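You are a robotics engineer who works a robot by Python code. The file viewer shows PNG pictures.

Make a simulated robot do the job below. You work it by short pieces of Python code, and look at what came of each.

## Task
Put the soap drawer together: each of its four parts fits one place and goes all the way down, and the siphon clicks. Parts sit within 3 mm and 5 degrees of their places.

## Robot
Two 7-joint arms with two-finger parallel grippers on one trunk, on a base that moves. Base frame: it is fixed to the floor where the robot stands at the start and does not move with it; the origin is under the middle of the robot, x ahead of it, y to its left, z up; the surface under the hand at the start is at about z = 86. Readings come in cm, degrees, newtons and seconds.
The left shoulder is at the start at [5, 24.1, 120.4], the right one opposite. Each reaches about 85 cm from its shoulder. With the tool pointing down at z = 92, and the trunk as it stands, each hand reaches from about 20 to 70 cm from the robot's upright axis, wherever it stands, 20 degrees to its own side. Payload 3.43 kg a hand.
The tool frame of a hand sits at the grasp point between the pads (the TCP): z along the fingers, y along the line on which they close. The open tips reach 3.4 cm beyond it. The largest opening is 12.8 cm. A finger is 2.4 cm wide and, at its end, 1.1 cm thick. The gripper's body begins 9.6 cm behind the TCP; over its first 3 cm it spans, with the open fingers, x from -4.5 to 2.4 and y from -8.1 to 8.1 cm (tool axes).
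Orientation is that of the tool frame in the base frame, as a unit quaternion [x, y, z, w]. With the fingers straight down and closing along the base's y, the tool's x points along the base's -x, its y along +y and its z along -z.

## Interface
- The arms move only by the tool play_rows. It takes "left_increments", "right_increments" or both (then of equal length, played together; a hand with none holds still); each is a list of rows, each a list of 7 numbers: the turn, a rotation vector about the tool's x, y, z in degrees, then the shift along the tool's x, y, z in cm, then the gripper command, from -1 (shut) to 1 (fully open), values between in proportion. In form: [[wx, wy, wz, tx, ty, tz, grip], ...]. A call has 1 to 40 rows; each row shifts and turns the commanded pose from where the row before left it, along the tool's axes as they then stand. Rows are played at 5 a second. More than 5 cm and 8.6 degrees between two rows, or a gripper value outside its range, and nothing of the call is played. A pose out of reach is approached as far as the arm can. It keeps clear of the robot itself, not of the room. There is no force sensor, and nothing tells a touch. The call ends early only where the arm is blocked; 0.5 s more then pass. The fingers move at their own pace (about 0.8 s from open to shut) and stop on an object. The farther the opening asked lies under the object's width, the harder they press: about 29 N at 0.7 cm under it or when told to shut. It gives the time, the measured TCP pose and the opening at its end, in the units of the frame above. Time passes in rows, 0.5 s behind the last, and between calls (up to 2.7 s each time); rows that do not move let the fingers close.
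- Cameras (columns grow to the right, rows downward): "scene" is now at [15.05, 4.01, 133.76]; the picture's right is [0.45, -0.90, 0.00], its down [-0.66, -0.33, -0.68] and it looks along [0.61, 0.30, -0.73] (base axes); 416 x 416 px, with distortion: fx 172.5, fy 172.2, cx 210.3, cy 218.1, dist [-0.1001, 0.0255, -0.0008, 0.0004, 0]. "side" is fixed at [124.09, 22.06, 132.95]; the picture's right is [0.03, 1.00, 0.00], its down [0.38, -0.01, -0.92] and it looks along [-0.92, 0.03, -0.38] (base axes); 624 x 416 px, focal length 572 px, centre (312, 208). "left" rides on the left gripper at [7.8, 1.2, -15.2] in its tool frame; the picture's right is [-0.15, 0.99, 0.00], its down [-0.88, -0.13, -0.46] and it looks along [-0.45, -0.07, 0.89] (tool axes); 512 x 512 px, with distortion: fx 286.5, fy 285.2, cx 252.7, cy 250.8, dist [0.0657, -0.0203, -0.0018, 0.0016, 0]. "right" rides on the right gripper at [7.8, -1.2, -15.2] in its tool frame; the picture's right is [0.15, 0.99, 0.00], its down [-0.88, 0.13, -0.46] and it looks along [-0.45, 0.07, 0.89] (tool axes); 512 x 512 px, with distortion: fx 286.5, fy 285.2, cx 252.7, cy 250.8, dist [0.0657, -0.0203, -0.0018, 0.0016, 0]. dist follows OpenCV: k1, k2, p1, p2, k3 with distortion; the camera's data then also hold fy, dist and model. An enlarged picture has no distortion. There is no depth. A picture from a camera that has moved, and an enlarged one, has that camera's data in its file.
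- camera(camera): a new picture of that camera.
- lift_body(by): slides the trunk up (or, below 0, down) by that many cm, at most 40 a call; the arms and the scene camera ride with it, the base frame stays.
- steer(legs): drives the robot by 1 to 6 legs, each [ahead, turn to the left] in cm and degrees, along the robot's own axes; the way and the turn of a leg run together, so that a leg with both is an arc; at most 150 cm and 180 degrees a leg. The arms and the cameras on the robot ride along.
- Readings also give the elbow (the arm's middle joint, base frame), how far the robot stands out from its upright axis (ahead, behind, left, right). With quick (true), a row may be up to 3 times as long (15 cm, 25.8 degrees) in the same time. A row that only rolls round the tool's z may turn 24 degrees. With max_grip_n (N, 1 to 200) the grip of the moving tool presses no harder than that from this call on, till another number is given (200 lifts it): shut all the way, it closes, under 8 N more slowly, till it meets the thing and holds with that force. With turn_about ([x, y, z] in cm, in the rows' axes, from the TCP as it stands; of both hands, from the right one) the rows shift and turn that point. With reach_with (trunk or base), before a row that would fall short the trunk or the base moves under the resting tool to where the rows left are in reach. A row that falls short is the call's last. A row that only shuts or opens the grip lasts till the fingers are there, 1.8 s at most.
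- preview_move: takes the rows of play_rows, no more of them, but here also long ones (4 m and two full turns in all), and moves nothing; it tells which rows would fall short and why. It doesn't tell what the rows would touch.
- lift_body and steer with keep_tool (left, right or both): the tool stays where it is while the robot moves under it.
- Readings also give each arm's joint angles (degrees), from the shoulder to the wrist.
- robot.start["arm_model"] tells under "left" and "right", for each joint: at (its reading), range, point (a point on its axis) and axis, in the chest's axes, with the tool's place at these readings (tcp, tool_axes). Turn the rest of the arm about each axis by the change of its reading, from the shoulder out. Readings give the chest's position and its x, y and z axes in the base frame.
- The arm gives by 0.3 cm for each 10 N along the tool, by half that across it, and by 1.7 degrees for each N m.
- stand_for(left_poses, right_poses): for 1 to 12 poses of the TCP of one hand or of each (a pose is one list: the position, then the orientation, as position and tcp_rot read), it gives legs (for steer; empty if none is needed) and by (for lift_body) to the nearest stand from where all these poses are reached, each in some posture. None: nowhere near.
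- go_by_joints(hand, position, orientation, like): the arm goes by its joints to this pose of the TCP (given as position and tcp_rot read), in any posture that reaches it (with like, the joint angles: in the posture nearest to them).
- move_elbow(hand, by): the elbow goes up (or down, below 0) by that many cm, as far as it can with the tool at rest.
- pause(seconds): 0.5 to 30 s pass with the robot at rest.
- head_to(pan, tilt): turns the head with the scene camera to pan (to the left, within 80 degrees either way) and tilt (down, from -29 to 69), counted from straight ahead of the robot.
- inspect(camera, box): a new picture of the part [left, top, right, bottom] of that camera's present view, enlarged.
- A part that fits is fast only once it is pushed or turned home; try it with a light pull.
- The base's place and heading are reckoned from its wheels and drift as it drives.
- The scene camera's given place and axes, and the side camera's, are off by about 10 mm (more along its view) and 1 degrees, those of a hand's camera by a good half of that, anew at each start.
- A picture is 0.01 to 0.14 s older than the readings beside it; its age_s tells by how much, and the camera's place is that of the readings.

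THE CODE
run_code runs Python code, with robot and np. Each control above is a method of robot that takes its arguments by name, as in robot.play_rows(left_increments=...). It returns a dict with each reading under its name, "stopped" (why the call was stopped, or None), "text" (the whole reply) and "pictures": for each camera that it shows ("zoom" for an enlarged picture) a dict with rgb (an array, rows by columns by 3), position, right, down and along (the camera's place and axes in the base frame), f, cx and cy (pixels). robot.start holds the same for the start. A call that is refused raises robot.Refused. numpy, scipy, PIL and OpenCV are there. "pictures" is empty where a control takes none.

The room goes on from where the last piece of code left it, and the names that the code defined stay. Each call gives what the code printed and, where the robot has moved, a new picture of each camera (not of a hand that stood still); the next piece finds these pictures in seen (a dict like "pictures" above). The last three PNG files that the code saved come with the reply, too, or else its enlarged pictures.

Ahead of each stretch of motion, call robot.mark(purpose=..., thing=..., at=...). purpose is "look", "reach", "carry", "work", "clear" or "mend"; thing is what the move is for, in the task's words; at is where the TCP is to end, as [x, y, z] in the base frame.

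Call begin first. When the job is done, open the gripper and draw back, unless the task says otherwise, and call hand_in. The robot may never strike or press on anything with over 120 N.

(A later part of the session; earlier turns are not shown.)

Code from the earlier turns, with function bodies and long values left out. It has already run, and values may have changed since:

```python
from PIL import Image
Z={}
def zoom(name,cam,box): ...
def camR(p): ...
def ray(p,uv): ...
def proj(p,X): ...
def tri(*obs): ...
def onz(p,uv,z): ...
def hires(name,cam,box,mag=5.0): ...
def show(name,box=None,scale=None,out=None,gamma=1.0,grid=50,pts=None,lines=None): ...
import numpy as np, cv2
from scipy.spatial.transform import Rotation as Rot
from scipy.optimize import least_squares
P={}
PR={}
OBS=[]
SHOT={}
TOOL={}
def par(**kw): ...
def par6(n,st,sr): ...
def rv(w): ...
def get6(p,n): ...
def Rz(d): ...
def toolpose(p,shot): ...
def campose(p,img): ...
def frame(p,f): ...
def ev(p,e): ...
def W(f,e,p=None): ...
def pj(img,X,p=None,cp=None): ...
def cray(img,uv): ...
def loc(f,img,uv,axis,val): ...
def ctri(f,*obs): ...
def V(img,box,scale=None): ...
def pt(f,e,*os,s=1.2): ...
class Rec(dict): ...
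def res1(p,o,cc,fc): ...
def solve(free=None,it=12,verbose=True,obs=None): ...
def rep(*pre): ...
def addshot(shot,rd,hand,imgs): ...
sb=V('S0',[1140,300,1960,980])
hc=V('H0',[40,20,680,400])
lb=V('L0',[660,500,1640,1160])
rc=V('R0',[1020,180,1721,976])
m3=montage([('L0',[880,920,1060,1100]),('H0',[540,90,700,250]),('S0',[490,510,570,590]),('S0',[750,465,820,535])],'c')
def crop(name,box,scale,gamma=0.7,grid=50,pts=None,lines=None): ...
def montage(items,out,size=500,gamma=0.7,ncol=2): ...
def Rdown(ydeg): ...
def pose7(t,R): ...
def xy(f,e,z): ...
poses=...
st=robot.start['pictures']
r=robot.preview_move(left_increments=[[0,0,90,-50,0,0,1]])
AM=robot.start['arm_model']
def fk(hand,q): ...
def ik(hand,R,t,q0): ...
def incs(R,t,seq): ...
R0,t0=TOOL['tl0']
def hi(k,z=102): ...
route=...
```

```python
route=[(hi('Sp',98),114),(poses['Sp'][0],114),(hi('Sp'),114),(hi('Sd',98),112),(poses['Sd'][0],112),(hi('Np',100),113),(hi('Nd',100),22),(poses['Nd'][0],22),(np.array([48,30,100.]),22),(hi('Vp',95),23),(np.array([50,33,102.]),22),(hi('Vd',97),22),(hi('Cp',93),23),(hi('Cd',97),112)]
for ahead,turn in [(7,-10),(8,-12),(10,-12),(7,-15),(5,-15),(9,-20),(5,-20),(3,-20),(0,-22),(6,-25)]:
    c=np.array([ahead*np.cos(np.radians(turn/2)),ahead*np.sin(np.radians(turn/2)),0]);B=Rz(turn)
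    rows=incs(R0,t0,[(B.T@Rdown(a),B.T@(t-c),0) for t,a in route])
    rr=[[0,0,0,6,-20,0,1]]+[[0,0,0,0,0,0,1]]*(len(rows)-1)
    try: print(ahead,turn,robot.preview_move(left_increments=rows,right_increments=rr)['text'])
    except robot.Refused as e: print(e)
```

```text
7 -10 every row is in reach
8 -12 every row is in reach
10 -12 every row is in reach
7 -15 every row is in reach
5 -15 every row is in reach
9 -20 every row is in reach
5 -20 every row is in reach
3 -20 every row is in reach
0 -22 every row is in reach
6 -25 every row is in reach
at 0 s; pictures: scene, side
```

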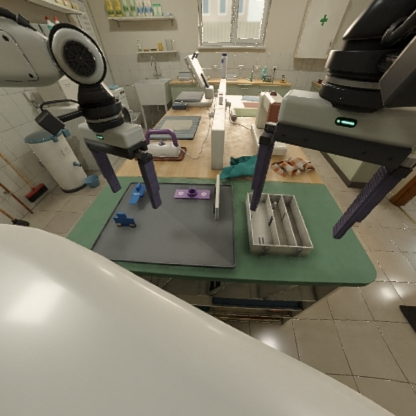

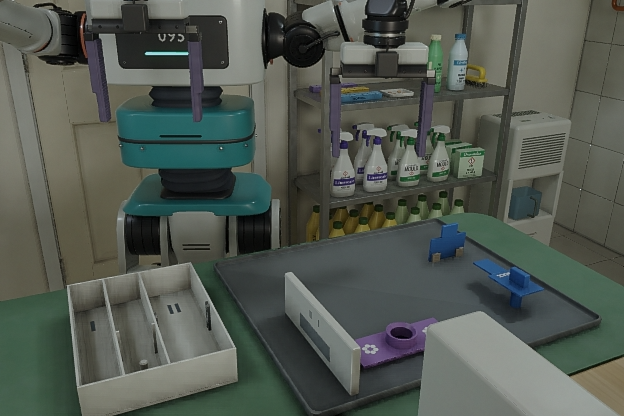

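```python
LOG=[]
def brief(r):
    LOG.append({k:v for k,v in r.items() if k!='pictures'})
    print(r['text'])
    global LAST; LAST=r
robot.mark(purpose='reach',thing='siphon',at=[49.8,22.7,108.7])
r=robot.steer(legs=[[6,-18]]);brief(r)
for k,v in r['pictures'].items(): print(k,v['position'],v['right'],v['along'])
```

```text
clock: 1.9
left_position: [49.91, 22.4, 108.61]
left_tcp_rot: [0.16, 0.987, 0.001, 0.001]
left_gripper_width: 12.8
left_joint angles: [-12.5, 111.2, 25.3, 120.2, 113.7, -89.3, 37.2]
left_elbow: [31.66, 46.33, 131.89]
right_position: [41.42, -12.26, 115.09]
right_tcp_rot: [0.16, 0.987, 0.0, 0.0]
right_gripper_width: 12.79
right_joint angles: [105.3, 10.5, -73.4, 94.0, -72.8, 107.6, -91.5]
right_elbow: [30.13, -38.1, 129.19]
trunk travel left (down, up): [-37.5, 2.6]
robot x, y, heading: [5.81, -1.01, -18.4]
stands out: [42.1, 28.0, 60.0, 33.7]
chest position: [6.0, -0.89, 120.32]
chest axes: [[0.9487, -0.3163, 0.0002], [0.3163, 0.9487, -0.0001], [-0.0001, 0.0002, 1.0]]
head pan, tilt: [26.5, 47.1]
at 2 s; pictures: scene, right, left, side
```

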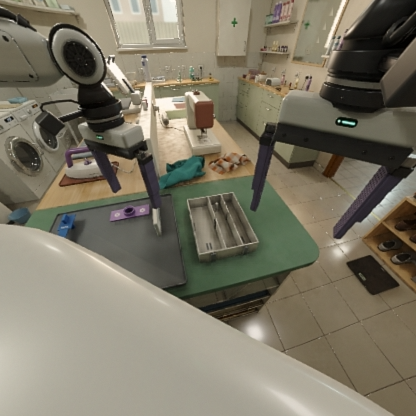

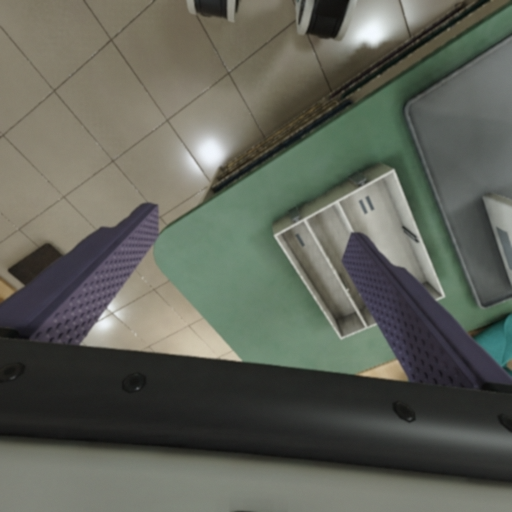

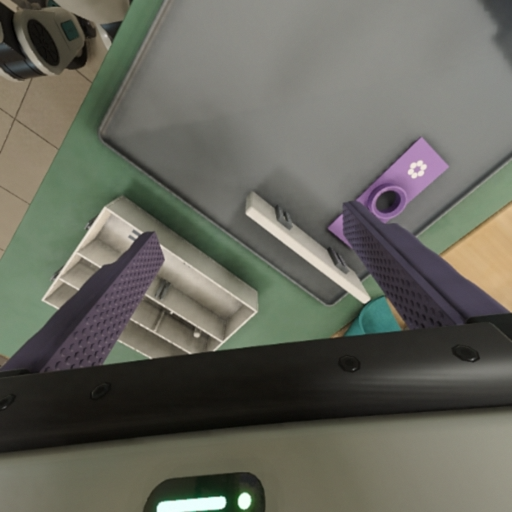

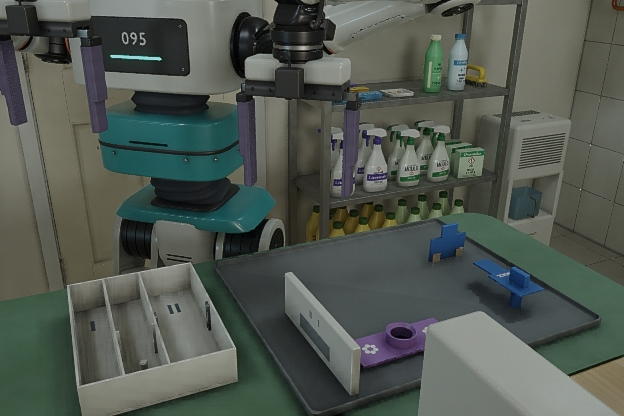

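```python
for k,v in LAST['pictures'].items(): print(k,v['position'],v['right'],v['along'])
hires('L1','left',[35,130,455,365],mag=6)
hires('R1','right',[265,155,512,345],mag=6)
hires('H1','scene',[45,185,270,270],mag=6)
hires('S1g1','side',[0,60,125,140],mag=5)
hires('S1g2','side',[235,120,365,205],mag=5)
RD1=LAST
v1=montage([('L1',[1200,0,2500,1150])],'a',size=1000,gamma=0.8)
v2=montage([('L1',[0,350,1400,1400])],'b',size=1000,gamma=0.8)
v3=montage([('S1g1',None),('S1g2',None)],'c',size=700,gamma=0.7)
```

```text
L1 24 (1402, 2468, 3) 1714
R1 12 (1147, 1449, 3) 1734
H1 8 (555, 1370, 3) 978
S1g1 2 (416, 625, 3) 2859
S1g2 4 (423, 653, 3) 2842
at 2 s; pictures: a.png, b.png, c.png
```

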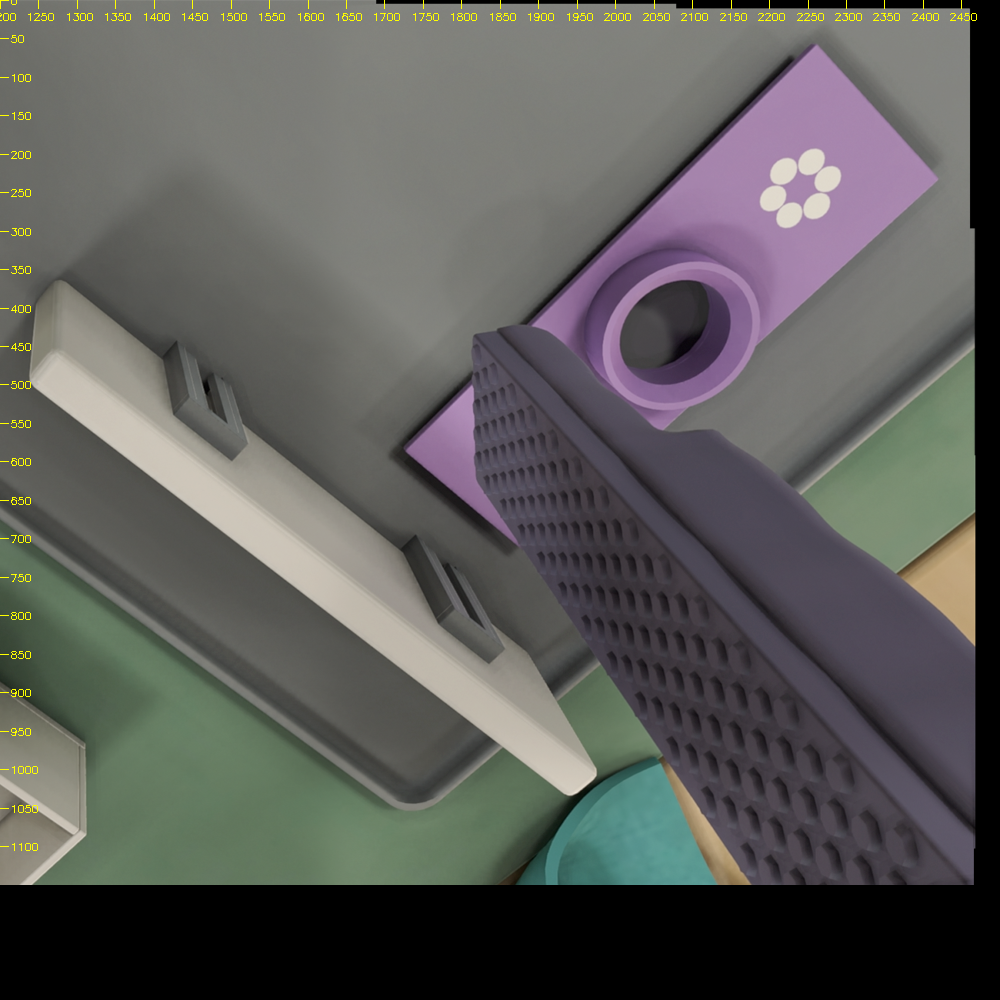

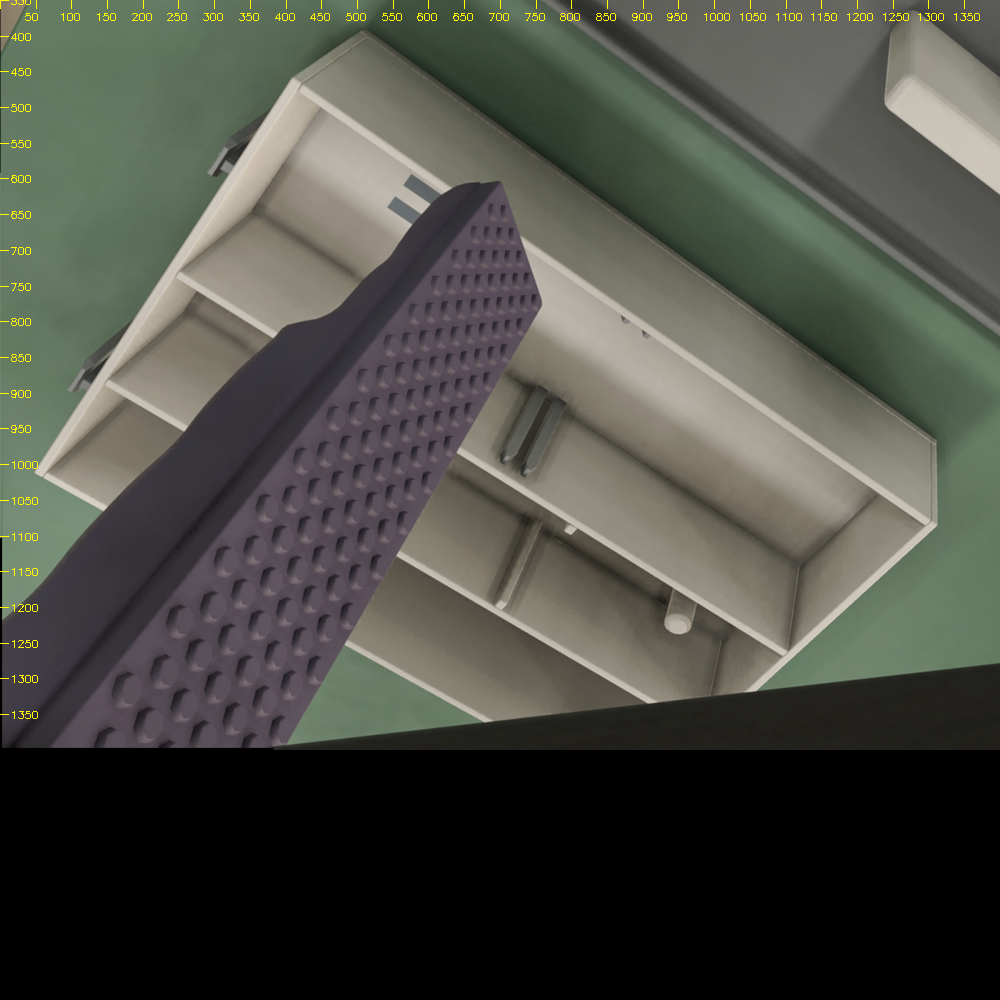

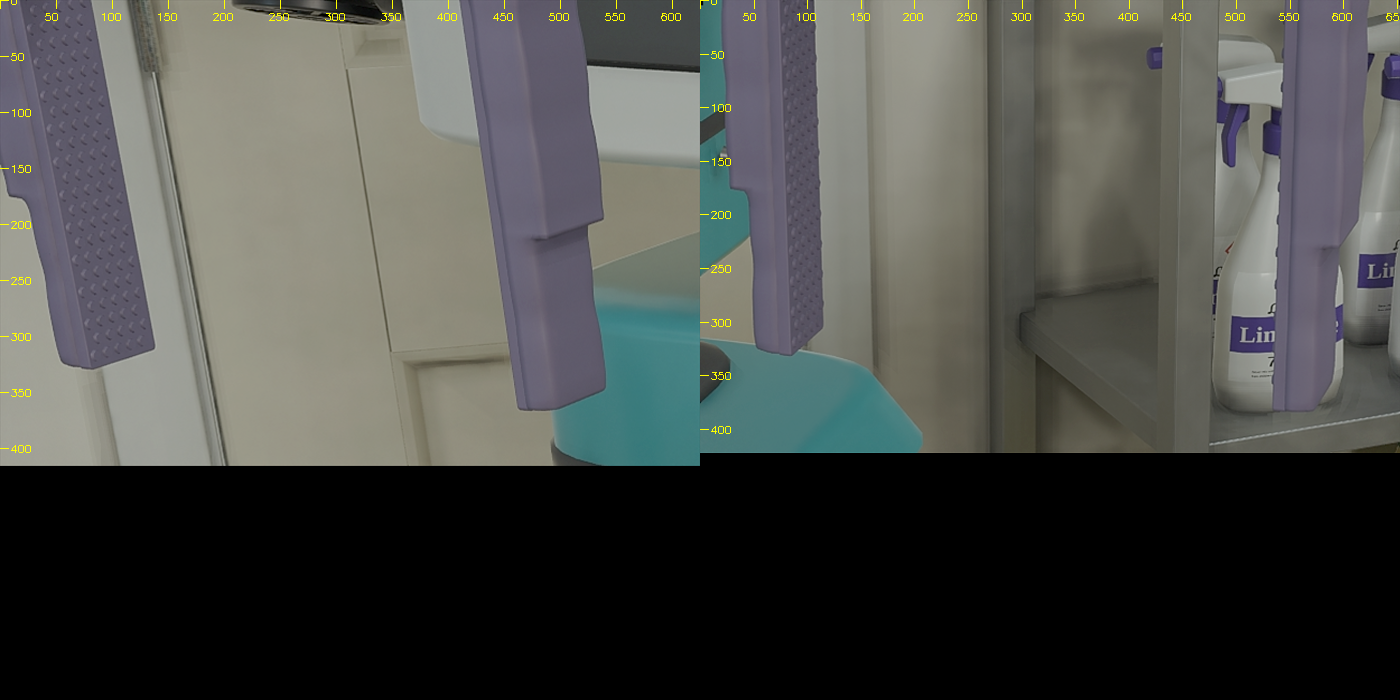

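```python
MH=[]
def mountcheck(rd,hand,p):
    R=Rot.from_quat(rd[hand+'_tcp_rot']).as_matrix();t=np.array(rd[hand+'_position'])
    Rc=R.T@camR(p);tc=R.T@(p['position']-t);MH.append((hand,Rc,tc))
    Rf,tf,_=fk(hand,rd[hand+'_joint angles']);Cx=np.array(rd['chest axes']).T
    Rf=Cx@Rf;tf=Cx@tf+np.array(rd['chest position'])
    print(hand,tc,Rot.from_matrix(Rc).as_euler('ZXZ',degrees=True),'| fk',Rf.T@(p['position']-tf),Rot.from_matrix(Rf.T@camR(p)).as_euler('ZXZ',degrees=True))
mountcheck(robot.start,'left',Z['L0']);mountcheck(RD1,'left',Z['L1']);mountcheck(robot.start,'right',Z['R0']);mountcheck(RD1,'right',Z['R1'])
print(RD1['left_tcp_rot'],RD1['left_position'],Z['L1']['position'],Z['L1']['right'])
for k in ['L1','R1','H1']: print(Z[k]['position'])
r=robot.camera(camera='left');print({k:v for k,v in r.items() if k!='pictures'},r['pictures']['left']['position'])
```

```text
left [  7.648   1.145 -15.16 ] [ -81.665   27.206 -179.955] | fk [  7.689   1.128 -15.229] [-81.57   27.135 179.901]
left [  7.64   1.34 -15.24] [-81.359  27.051 179.648] | fk [  7.802   1.225 -15.315] [ -81.578   27.022 -179.974]
right [  7.722  -1.195 -15.31 ] [-98.25   27.146 179.967] | fk [  7.858  -1.166 -15.146] [-98.357  27.182 179.963]
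right [  7.723  -1.149 -15.25 ] [-98.336  27.061 179.954] | fk [  7.812  -1.216 -15.278] [-98.414  27.084 179.912]
[0.16, 0.987, 0.001, 0.001] [49.91, 22.4, 108.61] [ 43.05  26.06 123.84] [ 0.45   0.893 -0.   ]
[ 43.05  26.06 123.84]
[ 33.73 -10.91 130.34]
[ 21.48  -1.85 133.76]
{'stopped': None, 'text': 'taken', 'taken': ''} [ 43.05  26.06 123.84]
at 2 s; pictures: none, as the robot has not moved
```

```python
src2=r'''
from scipy.ndimage import map_coordinates, gaussian_filter1d
def mount(hand):
    s=1 if hand=='left' else -1
    ya,ti=np.radians(8.43),np.radians(27.1)
    right=np.array([-s*np.sin(ya),np.cos(ya),0]);along=np.array([-np.sin(ti)*np.cos(ya),-s*np.sin(ti)*np.sin(ya),np.cos(ti)])
    return np.array([right,np.cross(along,right),along]).T,np.array([7.77,s*1.17,-15.22])
def toolfromcam(p,hand):
    Rm,tm=mount(hand);R=camR(p)@Rm.T;return R,np.array(p['position'])-R@tm
OLD=set();GRIP={};SCENE={}
def toolpose(p,shot):
    R,t=TOOL[shot];dR,dt=get6(p,shot);R,t=R@dR,t+R@dt
    if shot in OLD:
        G,g=get6(p,'drift');R,t=G@R,G@t+g
    return R,t
def addshot(shot,hand,img,width,st=0.03,sr=0.05):
    TOOL[shot]=toolfromcam(Z[img],hand);par6(shot,st,sr);SHOT[img]=shot;GRIP[shot]=width
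def B(x0,x1,y0,y1,z0,z1): return '[[%s,%s,%s],[%s,%s,%s]]'%(x0,y0,z0,x1,y1,z1)
def E(a,b,r=None): return ('[[%s],[%s]]'%(a,b),r)
def rect(x0,x1,y0,y1,z): return [E(f'{x0},{y0},{z}',f'{x1},{y0},{z}'),E(f'{x0},{y1},{z}',f'{x1},{y1},{z}'),E(f'{x0},{y0},{z}',f'{x0},{y1},{z}'),E(f'{x1},{y0},{z}',f'{x1},{y1},{z}')]
def verts(x0,x1,y0,y1,z0,z1): return [E(f'{x},{y},{z0}',f'{x},{y},{z1}') for x in (x0,x1) for y in (y0,y1)]
def circ(x,y,z,r): return (f'np.array([{x},{y},{z}])+({r})*np.c_[np.cos(np.arange(181)*np.pi/90),np.sin(np.arange(181)*np.pi/90),np.zeros(181)]','circ')
MOD={}
def res1(p,o,cc,fc):
    if o['img'] not in cc: cc[o['img']]=campose(p,o['img'])
    if o['f'] not in fc: fc[o['f']]=frame(p,o['f'])
    R,t=fc[o['f']];X=ev(p,o['e'])@R.T+t;cp=cc[o['img']]
    if o.get('r'):
        n=np.cross(X[0]-cp[1],X[1]-X[0]);X=X+n/np.linalg.norm(n)*ev(p,o['r'])
    uv=pj(o['img'],X,cp=cp)
    if o['k']=='pt': return (uv-o['uv'])/o['s']
    if o['k']=='ln':
        d=uv[1]-uv[0];n=np.array([-d[1],d[0]])/np.linalg.norm(d);return (o['uv']-uv[0])@n/o['s']
    d=np.gradient(uv,axis=0);n=np.c_[-d[:,1],d[:,0]]/np.linalg.norm(d,axis=1)[:,None]
    i=np.argmin(((o['uv'][:,None]-uv[None])**2).sum(-1),1);return ((o['uv']-uv[i])*n[i]).sum(1)/o['s']
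def hidden(img,X,own=None):
    c=campose(P,img)[1];h=np.zeros(len(X),bool);bs=[]
    for f,m in SCENE[img]:
        if m=='hand':
            w=GRIP[f]/2;bs+=[(f,np.array(b)) for b in ([[-1.45,w-.2,-10],[1.45,w+1.4,3.6]],[[-1.45,-w-1.4,-10],[1.45,-w+.2,3.6]],[[-1.45,w,-10],[1.45,w+1.9,-0.8]],[[-1.45,-w-1.9,-10],[1.45,-w,-0.8]],[[-4.5,-8.3,-20],[2.65,8.3,-9.4]])]
        else: bs+=[(f,ev(P,b)+np.array([[.025],[-.025]])*(1 if f==own else -3)) for b in MOD[m]['boxes']]
    for f,b in bs:
        R,t=frame(P,f);o=(c-t)@R;d=(X-t)@R-o;d[np.abs(d)<1e-9]=1e-9
        t0=(b[0]-o)/d;t1=(b[1]-o)/d;tn=np.minimum(t0,t1).max(1);tf=np.maximum(t0,t1).min(1)
        h|=(tn<tf)&(tn<0.9995)&(tf>0)
    return h
def edgepts(img,f,e,r,step=8):
    X=W(f,e);c=campose(P,img)[1];Rc=campose(P,img)[0]
    if ((X-c)@Rc[:,2]).min()<3: return None
    if r=='circ':
        uv=pj(img,X);L=np.linalg.norm(np.diff(uv,axis=0),axis=1).sum();k=max(1,int(180*step/L));d=np.gradient(uv,axis=0)[:-1:k];X=X[:-1:k];uv=uv[:-1:k]
    else:
        if r:
            n=np.cross(X[0]-c,X[1]-X[0]);X=X+n/np.linalg.norm(n)*ev(P,r)
        u=pj(img,X);L=np.linalg.norm(u[1]-u[0])
        if L<14: return None
        n=int(min(60,max(2,L//step)));m=min(0.3,6/L);s=np.linspace(m,1-m,n)[:,None];X=X[0]+s*(X[1]-X[0]);uv=pj(img,X);d=np.tile(u[1]-u[0],(n,1))
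    d=d/np.linalg.norm(d,axis=1)[:,None];h,w=Z[img]['rgb'].shape[:2]
    ok=(uv[:,0]>14)&(uv[:,1]>14)&(uv[:,0]<w-15)&(uv[:,1]<h-15)&~hidden(img,X,f)
    if ok.sum()<2: return None
    return uv[ok],d[ok]
def fitedges(img,win=4,only=None,s=0.7,thr=3.0,keep=8):
    global OBS
    OBS[:]=[o for o in OBS if not(o['img']==img and o.get('auto') and (only is None or o['f'] in only))]
    im=Z[img]['rgb'].astype(np.float32);im=255*(im/255)**0.75;cnt=0
    for f,m in SCENE[img]:
        if m=='hand' or (only is not None and f not in only): continue
        for e,r in MOD[m]['edges']:
            q=edgepts(img,f,e,r)
            if q is None: continue
            uv,d=q;n=np.c_[-d[:,1],d[:,0]];ts=np.arange(-win-3,win+3.01,0.25);al=np.arange(-3,3.1,1.) if r!='circ' else np.arange(-1,1.1,1.)
            g=uv[:,None,None]+n[:,None,None]*ts[None,:,None,None]+d[:,None,None]*al[None,None,:,None]
            pr=np.stack([map_coordinates(im[...,c],[g[...,1],g[...,0]],order=1,mode='nearest').mean(2) for c in range(3)],-1)
            gr=np.sqrt((gaussian_filter1d(pr,3.,axis=1,order=1,mode='nearest')**2).mean(-1))*4
            inw=np.abs(ts)<=win;out=[]
            for i in range(len(uv)):
                a=gr[i]*inw;j=a.argmax()
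                if a[j]<thr or abs(ts[j])>=win-0.01: continue
                pk=[k for k in range(1,len(ts)-1) if inw[k] and gr[i,k]>gr[i,k-1] and gr[i,k]>=gr[i,k+1] and abs(k-j)>4 and gr[i,k]>0.6*a[j]]
                if pk: continue
                y0,y1,y2=gr[i,j-1:j+2];out.append(uv[i]+n[i]*(ts[j]+0.25*0.5*(y0-y2)/(y0-2*y1+y2-1e-9)))
            if len(out)>=max(2,0.4*len(uv)):
                out=np.array(out);kk=keep*(3 if r=='circ' else 1)
                OBS.append(dict(k='cv' if r=='circ' else 'ln',img=img,f=f,e=e,r=None if r=='circ' else r,uv=out,s=s*max(1,np.sqrt(len(out)/kk*2)),auto=1));cnt+=1
    return cnt
def overlay(img):
    L=[]
    for f,m in SCENE[img]:
        if m=='hand': continue
        for e,r in MOD[m]['edges']:
            q=edgepts(img,f,e,r)
            if q is not None: L+=[(u-d*1.5,u+d*1.5) for u,d in zip(*q)]
    return dict(lines=L)
def around(img,f,e,half):
    u,v=pj(img,W(f,e));return [u-half,v-half,u+half,v+half]
'''
open('ba2.py','w').write(src2);exec(src2)
par6('drift',0.3,0.4);par(drift_tz=(0,0.03),drift_rx=(0,0.03),drift_ry=(0,0.03))
addshot('tl0','left','L0',12.8);addshot('tr0','right','R0',12.8);addshot('tl1','left','L1',12.8);addshot('tr1','right','R1',12.8)
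TOOL['th0']=(np.eye(3),np.array(Z['H0']['position']));par6('th0',0.02,0.03);SHOT['H0']='th0';OLD|={'tl0','tr0','th0'}
par(dpr=(0.5,0.2),dpr2=(0.4,0.2),rb=4.97,rw=(0.7,0.2),ra0=(0.42,0.2),ra1=(0.72,0.2),rh=(4.5,0.3),ga=12.05,gg=(0.22,0.1),gt=(0.32,0.1),gd=(0.36,0.1),gh=(4.3,0.3),cr=(1.95,0.3),cri=(1.4,0.3),ct=(0.25,0.1),ccx=(0,0.3),ccy=(0,0.05),
    kb=4.97,kw=(1.0,0.2),kd=(0.78,0.2),kh=(4.7,0.3),nr=(0.2,0.1),nt=(1.2,0.3),str_=(0.85,0.2),kb0=(0,0.05))
comps=[('-dW/2+dt','db1-dt/2'),('db1+dt/2','db2-dt/2'),('db2+dt/2','dW/2-dt')]
MOD['D']=dict(boxes=[B(0,'dt','-dW/2','dW/2',0,'dH'),B('dL-dt','dL','-dW/2','dW/2',0,'dH'),B(0,'dL','-dW/2','-dW/2+dt',0,'dH'),B(0,'dL','dW/2-dt','dW/2',0,'dH'),B(0,'dL','db1-dt/2','db1+dt/2',0,'dH'),B(0,'dL','db2-dt/2','db2+dt/2',0,'dH')]+[B('-ra1','-ra0',f'{s}*rb-rw',f'{s}*rb+rw',0.3,'rh-0.2') for s in (1,-1)],
  edges=rect(0,'dL','-dW/2','dW/2','dH')+sum([rect('dt','dL-dt',a,b,'dH') for a,b in comps],[])+verts(0,'dL','-dW/2','dW/2',0.5,'dH')+sum([rect('ma0','ma1',a,b,'dfl') for a,b in [('mb0','mb1'),('mb2','mb3'),('mb4','mb5')]],[])
  +[E('dpa,dpb,1.2','dpa,dpb,dph-0.3',s+'dpr') for s in '+-'])
MOD['V']=dict(boxes=[B('-vt/2','vt/2','-vW/2','vW/2',0,'vH'),B('-vtt/2','vtt/2','-vw/2','vw/2','vH','vh')],
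  edges=[E(f'{x},{a},vH',f'{x},{b},vH') for x in ('-vt/2','vt/2') for a,b in (('-vW/2','-vw/2'),('vw/2','vW/2'))]+verts('-vt/2','vt/2','-vW/2','vW/2',1.8,'vH')+[E(f'-vt/2,{y},vH',f'vt/2,{y},vH') for y in ('-vW/2','vW/2')])
MOD['S']=dict(boxes=[B('sa1','sa2','-sW/2','sW/2','sH-st','sH'),B('sa0','sa1','-sw/2','sw/2','sH-st','sH'),B('sta0','sta1','-stw/2','stw/2','sH','sth')],
  edges=[e for z in ('sH','sH-st') for e in rect('sa1','sa2','-sW/2','sW/2',z)[:2]+rect('sa1','sa2','-sW/2','sW/2',z)[3:]+rect('sa0','sa1','-sw/2','sw/2',z)[:3]+[E(f'sa1,-sW/2,{z}',f'sa1,-sw/2,{z}'),E(f'sa1,sW/2,{z}',f'sa1,sw/2,{z}')]]+[E('0,0,0.3','0,0,sH-0.3',s+'str_') for s in '+-'])
MOD['C']=dict(boxes=[B('-cL/2','cL/2','-cW/2','cW/2','cH-ct','cH'),B('ccx-1.8','ccx+1.8',-1.8,1.8,'cH','crh-0.1')],
  edges=rect('-cL/2','cL/2','-cW/2','cW/2','cH')+[circ('ccx','ccy','crh','cr')])
MOD['N']=dict(boxes=[B('-nt/2+0.08','nt/2-0.08','-nW/2+0.08','nW/2-0.08',0,'nH-0.08')]+[B('nt/2-0.1','nt/2+kd',f'kb0+{s}*kb-kw',f'kb0+{s}*kb+kw',0.2,'kh') for s in (1,-1)],
  edges=sum([rect('nt/2','nt/2+kd',f'kb0+{s}*kb-kw',f'kb0+{s}*kb+kw','kh')+verts('nt/2','nt/2+kd',f'kb0+{s}*kb-kw',f'kb0+{s}*kb+kw',0.6,'kh-0.4') for s in (1,-1)],[]))
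PR['nt']=(1.2,0.3);P['nt']=1.2
OBS[:]=[o for o in OBS if o['f']!='N']
sc0=[('D','D'),('V','V'),('S','S'),('C','C'),('N','N')]
for i in ['L0','R0','H0','S0']: SCENE[i]=sc0+[('tl0','hand'),('tr0','hand')]
for i in ['L1','R1','H1']: SCENE[i]=sc0+[('tl1','hand'),('tr1','hand')]
pt('N','0,nW/2-0.1,nH',sb(53,42),hc(852,315),lb(150,517),v1(47,366),s=5);pt('N','0,-nW/2+0.1,nH',sb(467,503),hc(861,67),rc(299,939),v1(583,783),s=5)
pt('N','0,-nW/2+0.1,0',sb(455,783),s=5);pt('N','0,nW/2-0.1,0',hc(849,411),lb(211,372),s=5)
pt('N','nt/2,kb0+kb+kw,kh',m3(130,334),v1(173,414),s=2);pt('N','nt/2+kd,kb0+kb+kw,kh',m3(183,303),m3(593,356),v1(188,398),s=2);pt('N','nt/2+kd,kb0+kb-kw,kh',m3(293,433),v1(248,444),s=2);pt('N','nt/2,kb0+kb-kw,kh',m3(249,457),v1(232,461),s=2)
pt('N','nt/2,kb0-kb+kw,kh',v1(438,621),s=2);pt('N','nt/2+kd,kb0-kb+kw,kh',v1(453,606),s=2);pt('N','nt/2+kd,kb0-kb-kw,kh',v1(505,649),s=2);pt('N','nt/2,kb0-kb-kw,kh',v1(490,664),s=2)
pt('C','-cL/2,-cW/2,cH',v1(817,45),s=2);pt('C','-cL/2,cW/2,cH',v1(939,179),s=2);pt('C','cL/2,-cW/2,cH',v1(406,450),s=2);pt('C','-cf,0,cH',v1(800,188),s=2)
pt('D','0,dW/2,dH',v2(294,79),s=2);pt('D','0,-dW/2,dH',v2(36,473),s=2);pt('D','dL,dW/2,dH',v2(937,525),s=2);pt('D','dpa,dpb,dph',v2(677,624),s=1.5);pt('D','dra,db1+dt/2+drw,drh',v2(501,605),s=2);pt('D','dra,db2-dt/2-drw,drh',v2(571,529),s=2)
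pt('tl1','fx,fy,fz',v1(475,336),s=2);pt('tl1','-fx,fy,fz',v1(476,481),s=3);pt('tl1','fx,-fy,fz',v2(500,181),s=2);pt('tl1','-fx,-fy,fz',v2(542,304),s=3)
pt('tr1','-fx,-fy,fz',v3(92,369),s=2);pt('tr1','fx,-fy,fz',v3(155,348),s=2);pt('tr1','-fx,fy,fz',v3(517,410),s=2)
pt('tl1','-fx,-fy,fz',v3(791,355),s=2);pt('tl1','fx,-fy,fz',v3(823,329),s=2);pt('tl1','-fx,fy,fz',v3(1273,411),s=2)
solve()
for w in (8,4,3):
    print([fitedges(i,win=w if i in('R1','H1') else min(w,4)) for i in SCENE]);solve()
rep('left','right','scene','side','drift','tl','tr','D','d','T','V','v','S','sa','sH','sw','sW','st','C','c','N','n','k','f')
montage([('R1',[0,0,1100,1100],overlay('R1'))],'a',size=1000);montage([('L1',[1200,0,2500,1150],overlay('L1'))],'b',size=1000);montage([('S0',[1820,60,2480,540],overlay('S0'))],'c',size=1000);
```

```text
rms 0.49984577214810405 n 394
   1.9 L0 D 0,dW/2,dH [-0.4 -3.2]
   1.6 R0 D 0,dW/2,dH [0.5 2.6]
   1.3 L0 C 0,0,crh [0.7 3.7]
   1.2 H0 V -vtt/2,-vw/2,vh [-2.7  2.1]
   1.2 S0g2 tl0 fx,fy,fz [-0.7  3.3]
   1.1 L0 N nt/2+kd,kb0+kb+kw,kh [-2.6  1.7]
[23, 33, 40, 55, 35, 24, 17]
rms 0.6130896198344312 n 3870
   6.9 H1 N [[nt/2+kd,kb0+1*kb-kw,kh],[nt/2+kd,kb0+1*kb+kw,kh]] [-4.8 -4.8]
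   3.9 L0 V [[vt/2,-vW/2,1.8],[vt/2,-vW/2,vH]] [-3.3 -3.1]
   3.7 H1 D [[0,dW/2,0.5],[0,dW/2,dH]] [-1.  -1.7]
   3.2 L0 S sa0,sw/2,sH [2.  5.1]
   2.8 L0 D 0,dW/2,dH [-2.3 -4.3]
   2.5 H1 D [[dt,db2+dt/2,dH],[dL-dt,db2+dt/2,dH]] [4.4 3.7]
[24, 33, 40, 53, 38, 28, 30]
rms 0.5710252012711374 n 4233
   4.1 H0 V [[vt/2,-vW/2,vH],[vt/2,-vw/2,vH]] [-2.9 -2.9]
   4.0 H0 V [[vt/2,vw/2,vH],[vt/2,vW/2,vH]] [-2.9 -2.8]
   3.8 L0 V [[vt/2,-vW/2,1.8],[vt/2,-vW/2,vH]] [-3.3 -3.1]
   3.1 H1 D [[0,dW/2,0.5],[0,dW/2,dH]] [-0.8 -1.5]
   2.8 L0 D 0,dW/2,dH [-2.2 -4.3]
   2.8 H1 S [[sa2,-sW/2,sH],[sa2,sW/2,sH]] [2.5 2.4]
[23, 33, 42, 54, 38, 28, 34]
rms 0.41969016250346136 n 4457
   4.5 H0 V [[vt/2,vw/2,vH],[vt/2,vW/2,vH]] [-3.2 -3.2]
   2.9 L0 D 0,dW/2,dH [-2.4 -4.4]
   2.6 H1 S [[sa2,-sW/2,sH],[sa2,sW/2,sH]] [2.3 2.3]
   2.5 H1 D [[0,dW/2,0.5],[0,dW/2,dH]] [-0.8 -1.6]
   2.5 L1 N [[nt/2+kd,kb0+1*kb-kw,kh],[nt/2+kd,kb0+1*kb+kw,kh]] [ 2.2 -0.4]
   2.4 H1 N [[nt/2+kd,kb0+1*kb+kw,0.6],[nt/2+kd,kb0+1*kb+kw,kh-0.4]] [-0.2  2.3]
left_tx=0.490(0.02) left_rx=0.322(0.05) left_ty=-0.105(0.05) left_ry=-0.785(0.05) left_tz=-0.034(0.09) left_rz=0.618(0.05)
right_tx=-0.060(0.03) right_rx=-0.006(0.05) right_ty=-0.326(0.05) right_ry=-0.057(0.05) right_tz=0.392(0.09) right_rz=-0.045(0.06)
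scene_tx=-0.891(0.05) scene_rx=-0.352(0.05) scene_ty=1.144(0.08) scene_ry=-0.397(0.05) scene_tz=-0.269(0.08) scene_rz=-0.013(0.04)
side_tx=-1.107(0.08) side_rx=0.088(0.02) side_ty=-0.082(0.10) side_ry=1.028(0.05) side_tz=-0.475(0.09) side_rz=-0.179(0.03)
drift_tx=-0.000(0.05) drift_rx=0.005(0.02) drift_ty=0.103(0.05) drift_ry=0.014(0.02) drift_tz=0.001(0.02) drift_rz=-0.438(0.03)
tl0_tx=0.083(0.02) tl0_rx=-0.011(0.04) tl0_ty=0.046(0.02) tl0_ry=0.046(0.04) tl0_tz=0.031(0.02) tl0_rz=0.037(0.04) tl1_tx=-0.048(0.02) tl1_rx=0.003(0.04) tl1_ty=-0.055(0.02) tl1_ry=-0.035(0.04) tl1_tz=0.005(0.02) tl1_rz=0.013(0.04)
tr0_tx=-0.033(0.02) tr0_rx=0.014(0.04) tr0_ty=-0.020(0.02) tr0_ry=-0.013(0.04) tr0_tz=-0.033(0.02) tr0_rz=-0.021(0.04) tr1_tx=-0.003(0.02) tr1_rx=-0.019(0.04) tr1_ty=0.030(0.02) tr1_ry=0.006(0.04) tr1_tz=-0.003(0.02) tr1_rz=0.026(0.04)
Dx=47.834(0.03) Dy=-2.574(0.02) Dz=86.056(0.11) Dyaw=21.619(0.05)
dL=23.994(0.02) dW=18.011(0.02) dH=4.907(0.05) dt=0.283(0.00) db1=-4.050(0.01) db2=1.057(0.00) dfl=0.367(0.05) dpa=20.502(0.02) dpb=-1.512(0.01) dph=3.648(0.06) dra=14.768(0.03) drw=0.219(0.02) drh=4.910(0.05) drift_tx=-0.000(0.05) drift_rx=0.005(0.02) drift_ty=0.103(0.05) drift_ry=0.014(0.02) drift_tz=0.001(0.02) drift_rz=-0.438(0.03) dpr=0.500(0.00) dpr2=0.400(-1.00)
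Tz=86.422(0.12)
Vx=35.516(0.05) Vy=48.937(0.05) Vyaw=22.975(0.09)
vW=7.382(0.01) vH=4.398(0.07) vt=0.314(0.01) vw=3.100(0.04) vh=6.613(0.08) vtt=0.442(0.04)
Sx=50.893(0.05) Sy=55.580(0.05) Syaw=24.119(0.11)
sa0=-8.389(0.02) sa1=-3.986(0.02) sa2=2.705(0.02)
sH=3.613(0.07)
sw=2.980(0.02)
sW=4.676(0.02)
st=0.233(0.01) sta0=-1.567(0.08) sta1=1.483(0.07) stw=0.930(0.11) sth=5.718(0.09) str_=0.841(0.01)
Cx=60.660(0.04) Cy=36.118(0.04) Cyaw=-66.939(0.07)
cL=14.685(0.02) cW=5.396(0.01) cH=0.856(0.07) cf=4.814(0.02) crh=2.375(0.07) cr=1.896(0.01) cri=1.400(-1.00) ct=0.250(-1.00) ccx=-0.005(0.01) ccy=-0.011(0.01)
Nx=61.142(0.05) Ny=24.923(0.05) Nyaw=113.295(0.06)
nW=19.910(0.11) nH=6.666(0.10) nt=1.195(0.09) nr=0.200(-1.00)
kb=4.997(0.01) kw=1.042(0.00) kd=0.657(0.01) kh=4.795(0.08) kb0=-0.002(0.04)
fx=1.169(0.01) fy=6.486(0.01) fz=3.365(0.09)
at 2 s; pictures: a.png, b.png, c.png
```

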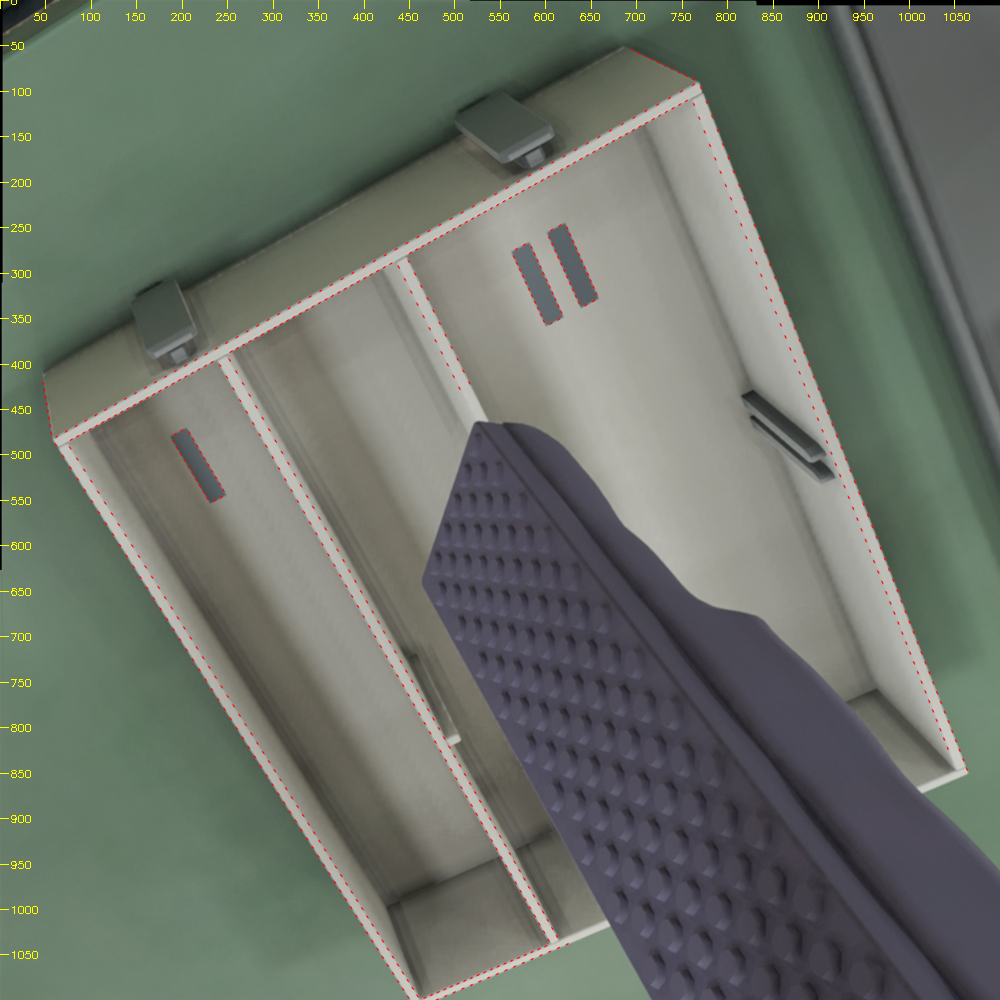

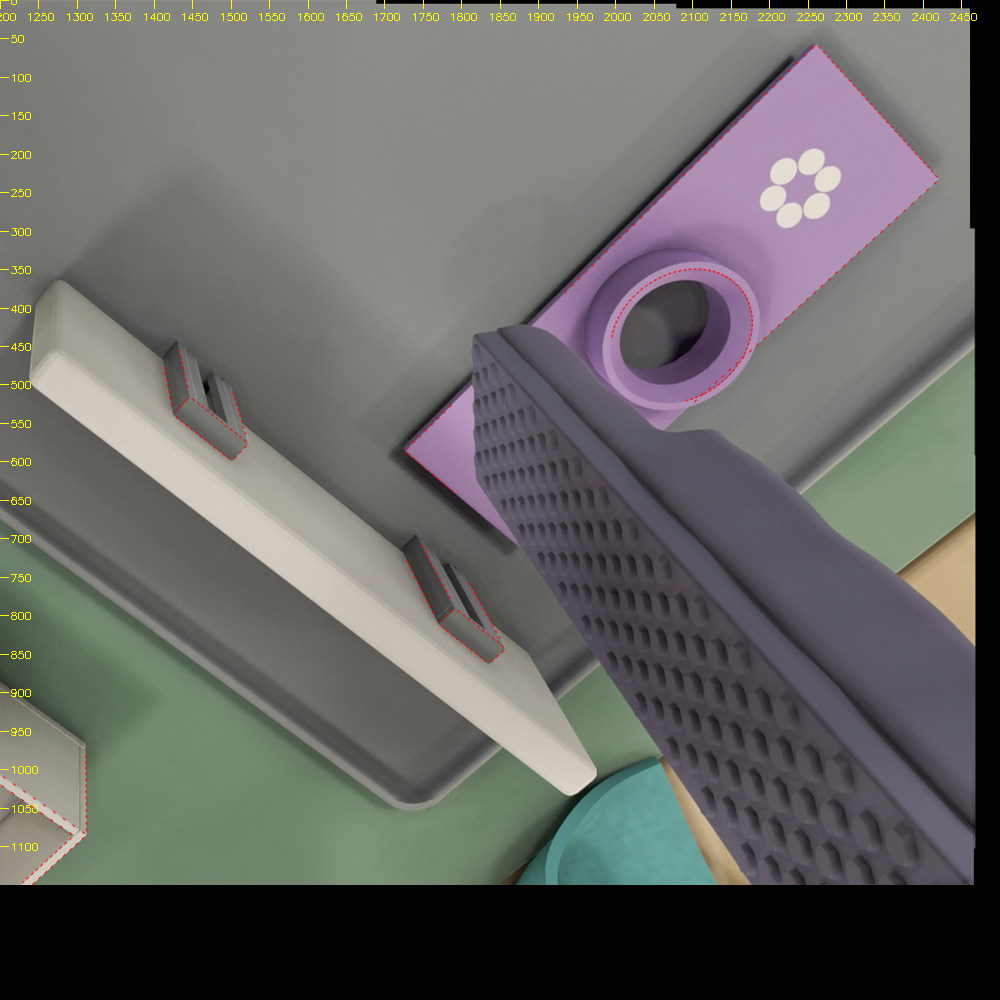

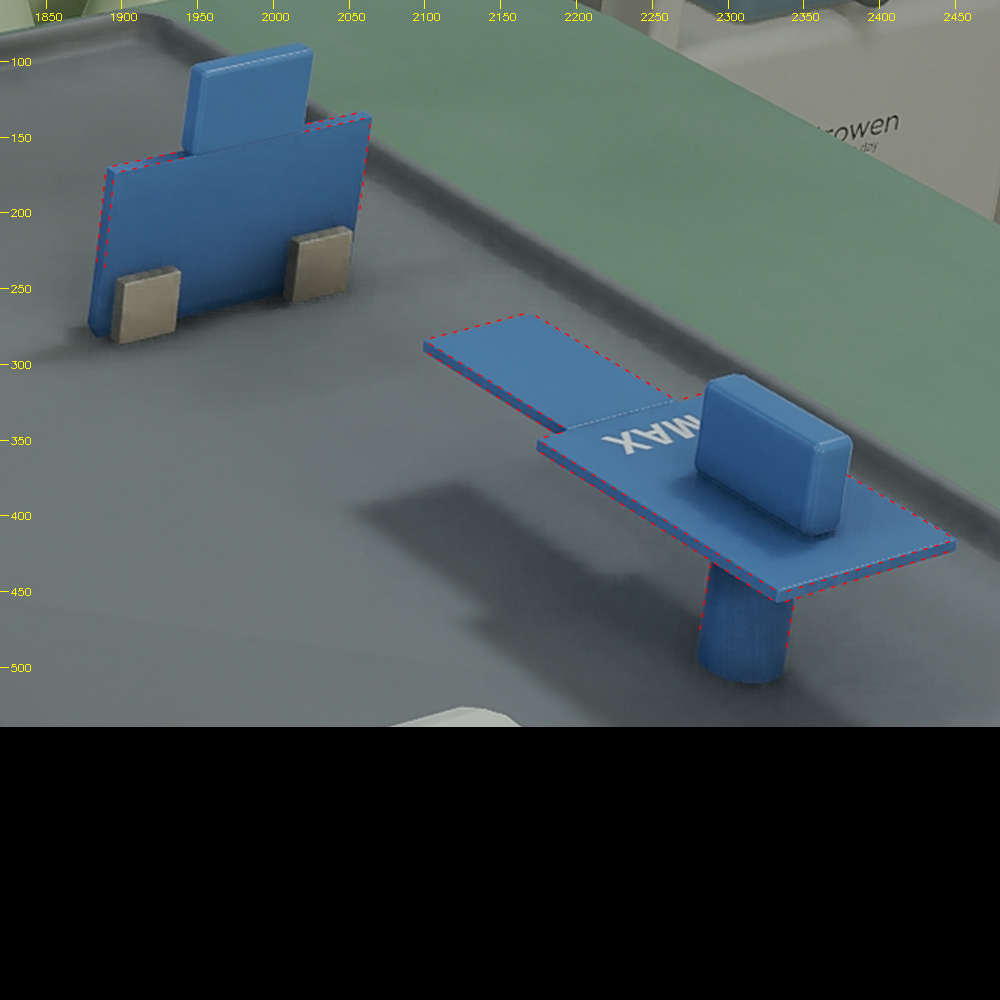

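```python
for k in list(PR):
    if k[:2] in('tl','tr') and k[-3:-1]=='_t': PR[k]=(0,0.06)
P['cr']=2.08;PR['cr']=(2.08,0.1)
for i in SCENE: fitedges(i,win=3,only=['C'])
solve(verbose=False);rep('left','D','S','cr')
keys=W('D',np.array([[-.6,5,4.5],[-.6,-5,4.5],[-.6,-5,0.5],[12.1,1.3,4.6],[12.1,8.6,4.6],[20.5,-1.5,5],[0,-9,4.9],[24,-9,4.9],[7,-1.5,5],[0,9,4.9],[16,-1.5,4.9]]))
Rm,tm=mount('right');Rr,tr=TOOL['tr1'];qr=np.array(RD1['right_joint angles']);Cx=np.array(RD1['chest axes']).T;Cp=np.array(RD1['chest position'])
def vis(R,t):
    c=t+R@tm;X=(keys-t)@R;o=tm;d=X-o;h=np.zeros(len(X),bool);w=6.4
    for b in ([[-1.7,w-.5,-10],[1.7,w+2,3.8]],[[-1.7,-w-2,-10],[1.7,-w+.5,3.8]],[[-4.5,-8.3,-20],[2.8,8.3,-9.3]]):
        b=np.array(b);t0=(b[0]-o)/d;t1=(b[1]-o)/d;h|=np.minimum(t0,t1).max(1)<np.maximum(t0,t1).min(1)
    cc=d@Rm;h|=(np.abs(cc[:,:2]/cc[:,2:])>0.8).any(1);return ~h
res=[]
for a in (-10,-6,-2,2):
  for b in (-22,-25):
    for z in (107,111,115):
      for yaw in range(70,185,10):
        for tilt in (0,10,20):
            t=xy('D',[a,b,0],z);R=Rdown(yaw)@rv(np.radians([0,-tilt,0]));res.append((vis(R,t).sum()-0.01*abs(yaw-72)-0.02*tilt-0.03*np.linalg.norm(t-tr),a,b,z,yaw,tilt,vis(R,t).astype(int)))
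res.sort(key=lambda r:-r[0])
for r in res[:14]:
    t=xy('D',[r[1],r[2],0],r[3]);R=Rdown(r[4])@rv(np.radians([0,-r[5],0]));q,e=ik('right',Cx.T@R,Cx.T@(t-Cp),qr);print(np.round(r[:6],1),r[6],t.round(1),q.round(),round(e,1))
```

```text
left_tx=0.482(0.02) left_rx=0.311(0.05) left_ty=-0.105(0.05) left_ry=-0.758(0.05) left_tz=-0.043(0.09) left_rz=0.563(0.06)
Dx=47.854(0.04) Dy=-2.590(0.04) Dz=86.059(0.12) Dyaw=21.680(0.07)
Sx=50.849(0.07) Sy=55.562(0.09) Syaw=24.184(0.11)
crh=2.371(0.07) cr=2.101(0.01) cri=1.400(-1.00)
[  9.4  -6.  -22.  115.  160.   10. ] [1 1 1 1 1 1 1 1 1 1 1] [ 50.4 -25.3 115. ] [  91.   23.  -58.  105.  -87.  112. -169.] 13.2
[  9.4  -2.  -22.  115.  160.   10. ] [1 1 1 1 1 1 1 1 1 1 1] [ 54.1 -23.8 115. ] [  92.   19.  -61.  100.  -90.  110. -169.] 14.7
[  9.3 -10.  -22.  111.  150.   20. ] [1 1 1 1 1 1 1 1 1 1 1] [ 46.7 -26.7 111. ] [  81.   32.  -52.  114.  -90.  106. -169.] 8.8
[  9.2  -6.  -22.  115.  160.   20. ] [1 1 1 1 1 1 1 1 1 1 1] [ 50.4 -25.3 115. ] [  84.   24.  -47.  108.  -89.  112. -169.] 13.4
[  9.2   2.  -22.  115.  170.   10. ] [1 1 1 1 1 1 1 1 1 1 1] [ 57.8 -22.3 115. ] [ 101.   20.  -75.  103.  -90.   95. -169.] 19.8
[  9.2 -10.  -22.  111.  160.   20. ] [1 1 1 1 1 1 1 1 1 1 1] [ 46.7 -26.7 111. ] [  78.   28.  -47.  116.  -89.  112. -169.] 12.4
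[  9.2  -6.  -22.  111.  160.   20. ] [1 1 1 1 1 1 1 1 1 1 1] [ 50.4 -25.3 111. ] [  89.   30.  -63.  113.  -90.   97. -169.] 13.6
[  9.2  -6.  -22.  107.  160.   20. ] [1 1 1 1 1 1 1 1 1 1 1] [ 50.4 -25.3 107. ] [ 109.   36.  -98.  118.  -90.   68. -169.] 13.3
[  9.2   2.  -25.  115.  170.   10. ] [1 1 1 1 1 1 1 1 1 1 1] [ 58.9 -25.1 115. ] [ 108.   23.  -86.  105.  -90.   85. -169.] 21.4
[  9.2 -10.  -25.  115.  160.   20. ] [1 1 1 1 1 1 1 1 1 1 1] [ 47.8 -29.5 115. ] [  83.   30.  -46.  113.  -85.  112. -169.] 14.1
[  9.2  -6.  -25.  115.  160.   20. ] [1 1 1 1 1 1 1 1 1 1 1] [ 51.5 -28.  115. ] [  84.   26.  -47.  108.  -89.  112. -169.] 15.3
[  9.2 -10.  -25.  111.  160.   20. ] [1 1 1 1 1 1 1 1 1 1 1] [ 47.8 -29.5 111. ] [  79.   30.  -47.  116.  -89.  112. -169.] 14.4
[  9.1  -6.  -25.  111.  160.   20. ] [1 1 1 1 1 1 1 1 1 1 1] [ 51.5 -28.  111. ] [  93.   34.  -70.  113.  -90.   92. -169.] 15.4
[  9.  -2. -25. 115. 170.  20.] [1 1 1 1 1 1 1 1 1 1 1] [ 55.2 -26.6 115. ] [  88.   24.  -54.  108.  -90.  106. -169.] 20.3
at 2 s; pictures: none, as the robot has not moved
```

```python
n=0
for r in res:
    if r[4]>120: continue
    t=xy('D',[r[1],r[2],0],r[3]);R=Rdown(r[4])@rv(np.radians([0,-r[5],0]));q,e=ik('right',Cx.T@R,Cx.T@(t-Cp),qr)
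    if e<0.1: print(np.round(r[:6],1),r[6],t.round(1),q.round(),round(e,1));n+=1
    if n>8: break
src3=r'''
CMD={}
def smoothpath(pts,rad):
    pts=[np.array(p,float) for p in pts];out=[pts[0]]
    for i in range(1,len(pts)-1):
        a,b,c=pts[i-1],pts[i],pts[i+1];la,lc=np.linalg.norm((b-a)[:3]),np.linalg.norm((c-b)[:3]);rr=rad[i-1] if hasattr(rad,'__len__') else rad
        fa=min(rr/max(la,1e-6),0.5 if i>1 else 1.);fc=min(rr/max(lc,1e-6),0.5 if i<len(pts)-2 else 1.)
        p0,p2=b+(a-b)*fa,b+(c-b)*fc
        out+=[(1-s)**2*p0+2*s*(1-s)*b+s*s*p2 for s in np.linspace(0,1,15)]
    return np.array(out+[pts[-1]])
def plan(hand,way,rad=5,vmax=4.0,n=None,acc=1.3):
    """way: list of (position, R, grip). Returns list of (R,t,g) per row."""
    R0,t0,g0=CMD[hand]
    pts=[np.r_[t0,0,0,0,g0]]+[np.r_[t,Rot.from_matrix(R@R0.T).as_rotvec(degrees=True),g] for t,R,g in way]
    Q=smoothpath(pts,rad);d=np.diff(Q,axis=0)
    ds=np.maximum(np.linalg.norm(d[:,:3],axis=1),np.linalg.norm(d[:,3:6],axis=1)*vmax/7.5)+1e-9;S=np.r_[0,np.cumsum(ds)];L=S[-1]
    prof=lambda n:np.minimum(np.minimum(np.arange(1,n+1)-0.4,np.arange(n,0,-1)-0.5)*acc,vmax)
    if n is None:
        n=1
        while prof(n).sum()<L:n+=1
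    v=prof(n);s=np.cumsum(v)/v.sum()*L
    q=np.array([np.interp(s,S,Q[:,k]) for k in range(7)]).T
    return [(rv(np.radians(x[3:6]))@R0,x[:3],float(np.clip(x[6],-1,1))) for x in q]
def rowsof(seqs): return {h+'_increments':incs(CMD[h][0],CMD[h][1],s) for h,s in seqs.items()}
def run(seqs,**kw):
    r=robot.play_rows(**rowsof(seqs),**kw)
    for h,s in seqs.items():
        CMD[h]=s[-1]
    LOG.append({k:v for k,v in r.items() if k!='pictures'});globals()['LAST']=r
    print('stopped:',r['stopped'],'clock',r['clock'],'chest',r.get('chest position'))
    for h in seqs:
        R,t,g=CMD[h];print(h,'cmd',t,'read',r[h+'_position'],'w',r[h+'_gripper_width'],'q',r[h+'_joint angles'])
        if h in r['pictures']:
            R1,t1=toolfromcam(r['pictures'][h],h);print('   cam-tool',t1,'err',t1-t,'rot err (base)',Rot.from_matrix(R1@R.T).as_rotvec(degrees=True))
    if r['stopped']: print(r['text'])
    return r
def gw(w): return w/12.8*2-1
def yawof(R): return np.degrees(np.arctan2(R[1,1],R[0,1]))
'''
exec(src3)
CMD['left']=(*TOOL['tl1'],1.);CMD['right']=(*TOOL['tr1'],1.)
print(yawof(CMD['left'][0]),CMD['left'][1],CMD['right'][1])
```

```text
[  7.7  -6.  -22.  115.  110.   20. ] [1 1 1 1 1 0 1 1 1 1 0] [ 50.4 -25.3 115. ] [ 100.   32.  -71.   98.  -88.   95. -152.] 0.0
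[  7.5 -10.  -22.  115.   70.    0. ] [1 1 1 1 0 1 1 0 1 0 1] [ 46.7 -26.7 115. ] [ 103.   26.  -75.   86.  -79.  111. -114.] 0.0
[  7.5  -6.  -22.  115.   70.    0. ] [1 1 1 1 0 1 1 0 1 0 1] [ 50.4 -25.3 115. ] [ 104.   19.  -77.   75.  -81.  110. -119.] 0.0
[  7.5  -2.  -22.  115.   70.    0. ] [1 1 1 1 0 1 1 0 1 0 1] [ 54.1 -23.8 115. ] [ 105.   11.  -80.   63.  -82.  109. -124.] 0.0
[  7.4  -6.  -22.  115.   80.    0. ] [1 1 1 1 0 1 1 0 1 0 1] [ 50.4 -25.3 115. ] [ 104.   19.  -77.   75.  -81.  110. -129.] 0.0
[  7.4  -2.  -22.  115.   80.    0. ] [1 1 1 1 0 1 1 0 1 0 1] [ 54.1 -23.8 115. ] [ 105.   11.  -79.   63.  -83.  109. -134.] 0.0
[  7.4   2.  -22.  115.   70.    0. ] [0 1 1 1 0 1 1 1 1 0 1] [ 57.8 -22.3 115. ] [ 106.    2.  -82.   46.  -84.  107. -132.] 0.0
[  7.4   2.  -22.  111.   70.    0. ] [0 1 1 1 0 1 1 1 1 0 1] [ 57.8 -22.3 111. ] [ 102.    4.  -83.   52.  -85.  104. -130.] 0.0
[  7.4  -2.  -25.  115.   70.    0. ] [0 1 1 1 0 1 1 1 1 0 1] [ 55.2 -26.6 115. ] [ 105.   12.  -81.   58.  -83.  109. -130.] 0.0
71.68638056821547 [ 50.063  22.501 108.623] [ 41.459 -12.265 115.115]
at 2 s; pictures: none, as the robot has not moved
```

```python
tS=xy('S','0,0,0',98.3);RS=Rdown(P['Syaw']+90)
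sl=plan('left',[(tS+[0,-2,4.5],RS,gw(5.0)),(tS,RS,gw(5.0))],rad=8)
sr=plan('right',[(np.array([46.5,-27,115.1]),CMD['right'][0],1.)],n=len(sl))
seqs={'left':sl,'right':sr};print(len(sl),robot.preview_move(**rowsof(seqs))['text'])
robot.mark(purpose='reach',thing='siphon',at=[float(v) for v in tS])
r=run(seqs)
```

```text
12 every row is in reach
stopped: None clock 4.9 chest [5.99, -0.95, 120.33]
left cmd [50.849 55.562 98.3  ] read [50.87, 55.46, 98.13] w 5.1 q [-47.7, 70.7, 67.2, 83.9, 74.9, -106.1, 17.6]
right cmd [ 46.5 -27.  115.1] read [46.51, -26.93, 115.23] w 12.79 q [111.9, 27.3, -87.2, 86.3, -70.9, 103.7, -118.1]
at 5 s; pictures: scene, right, left, side
```

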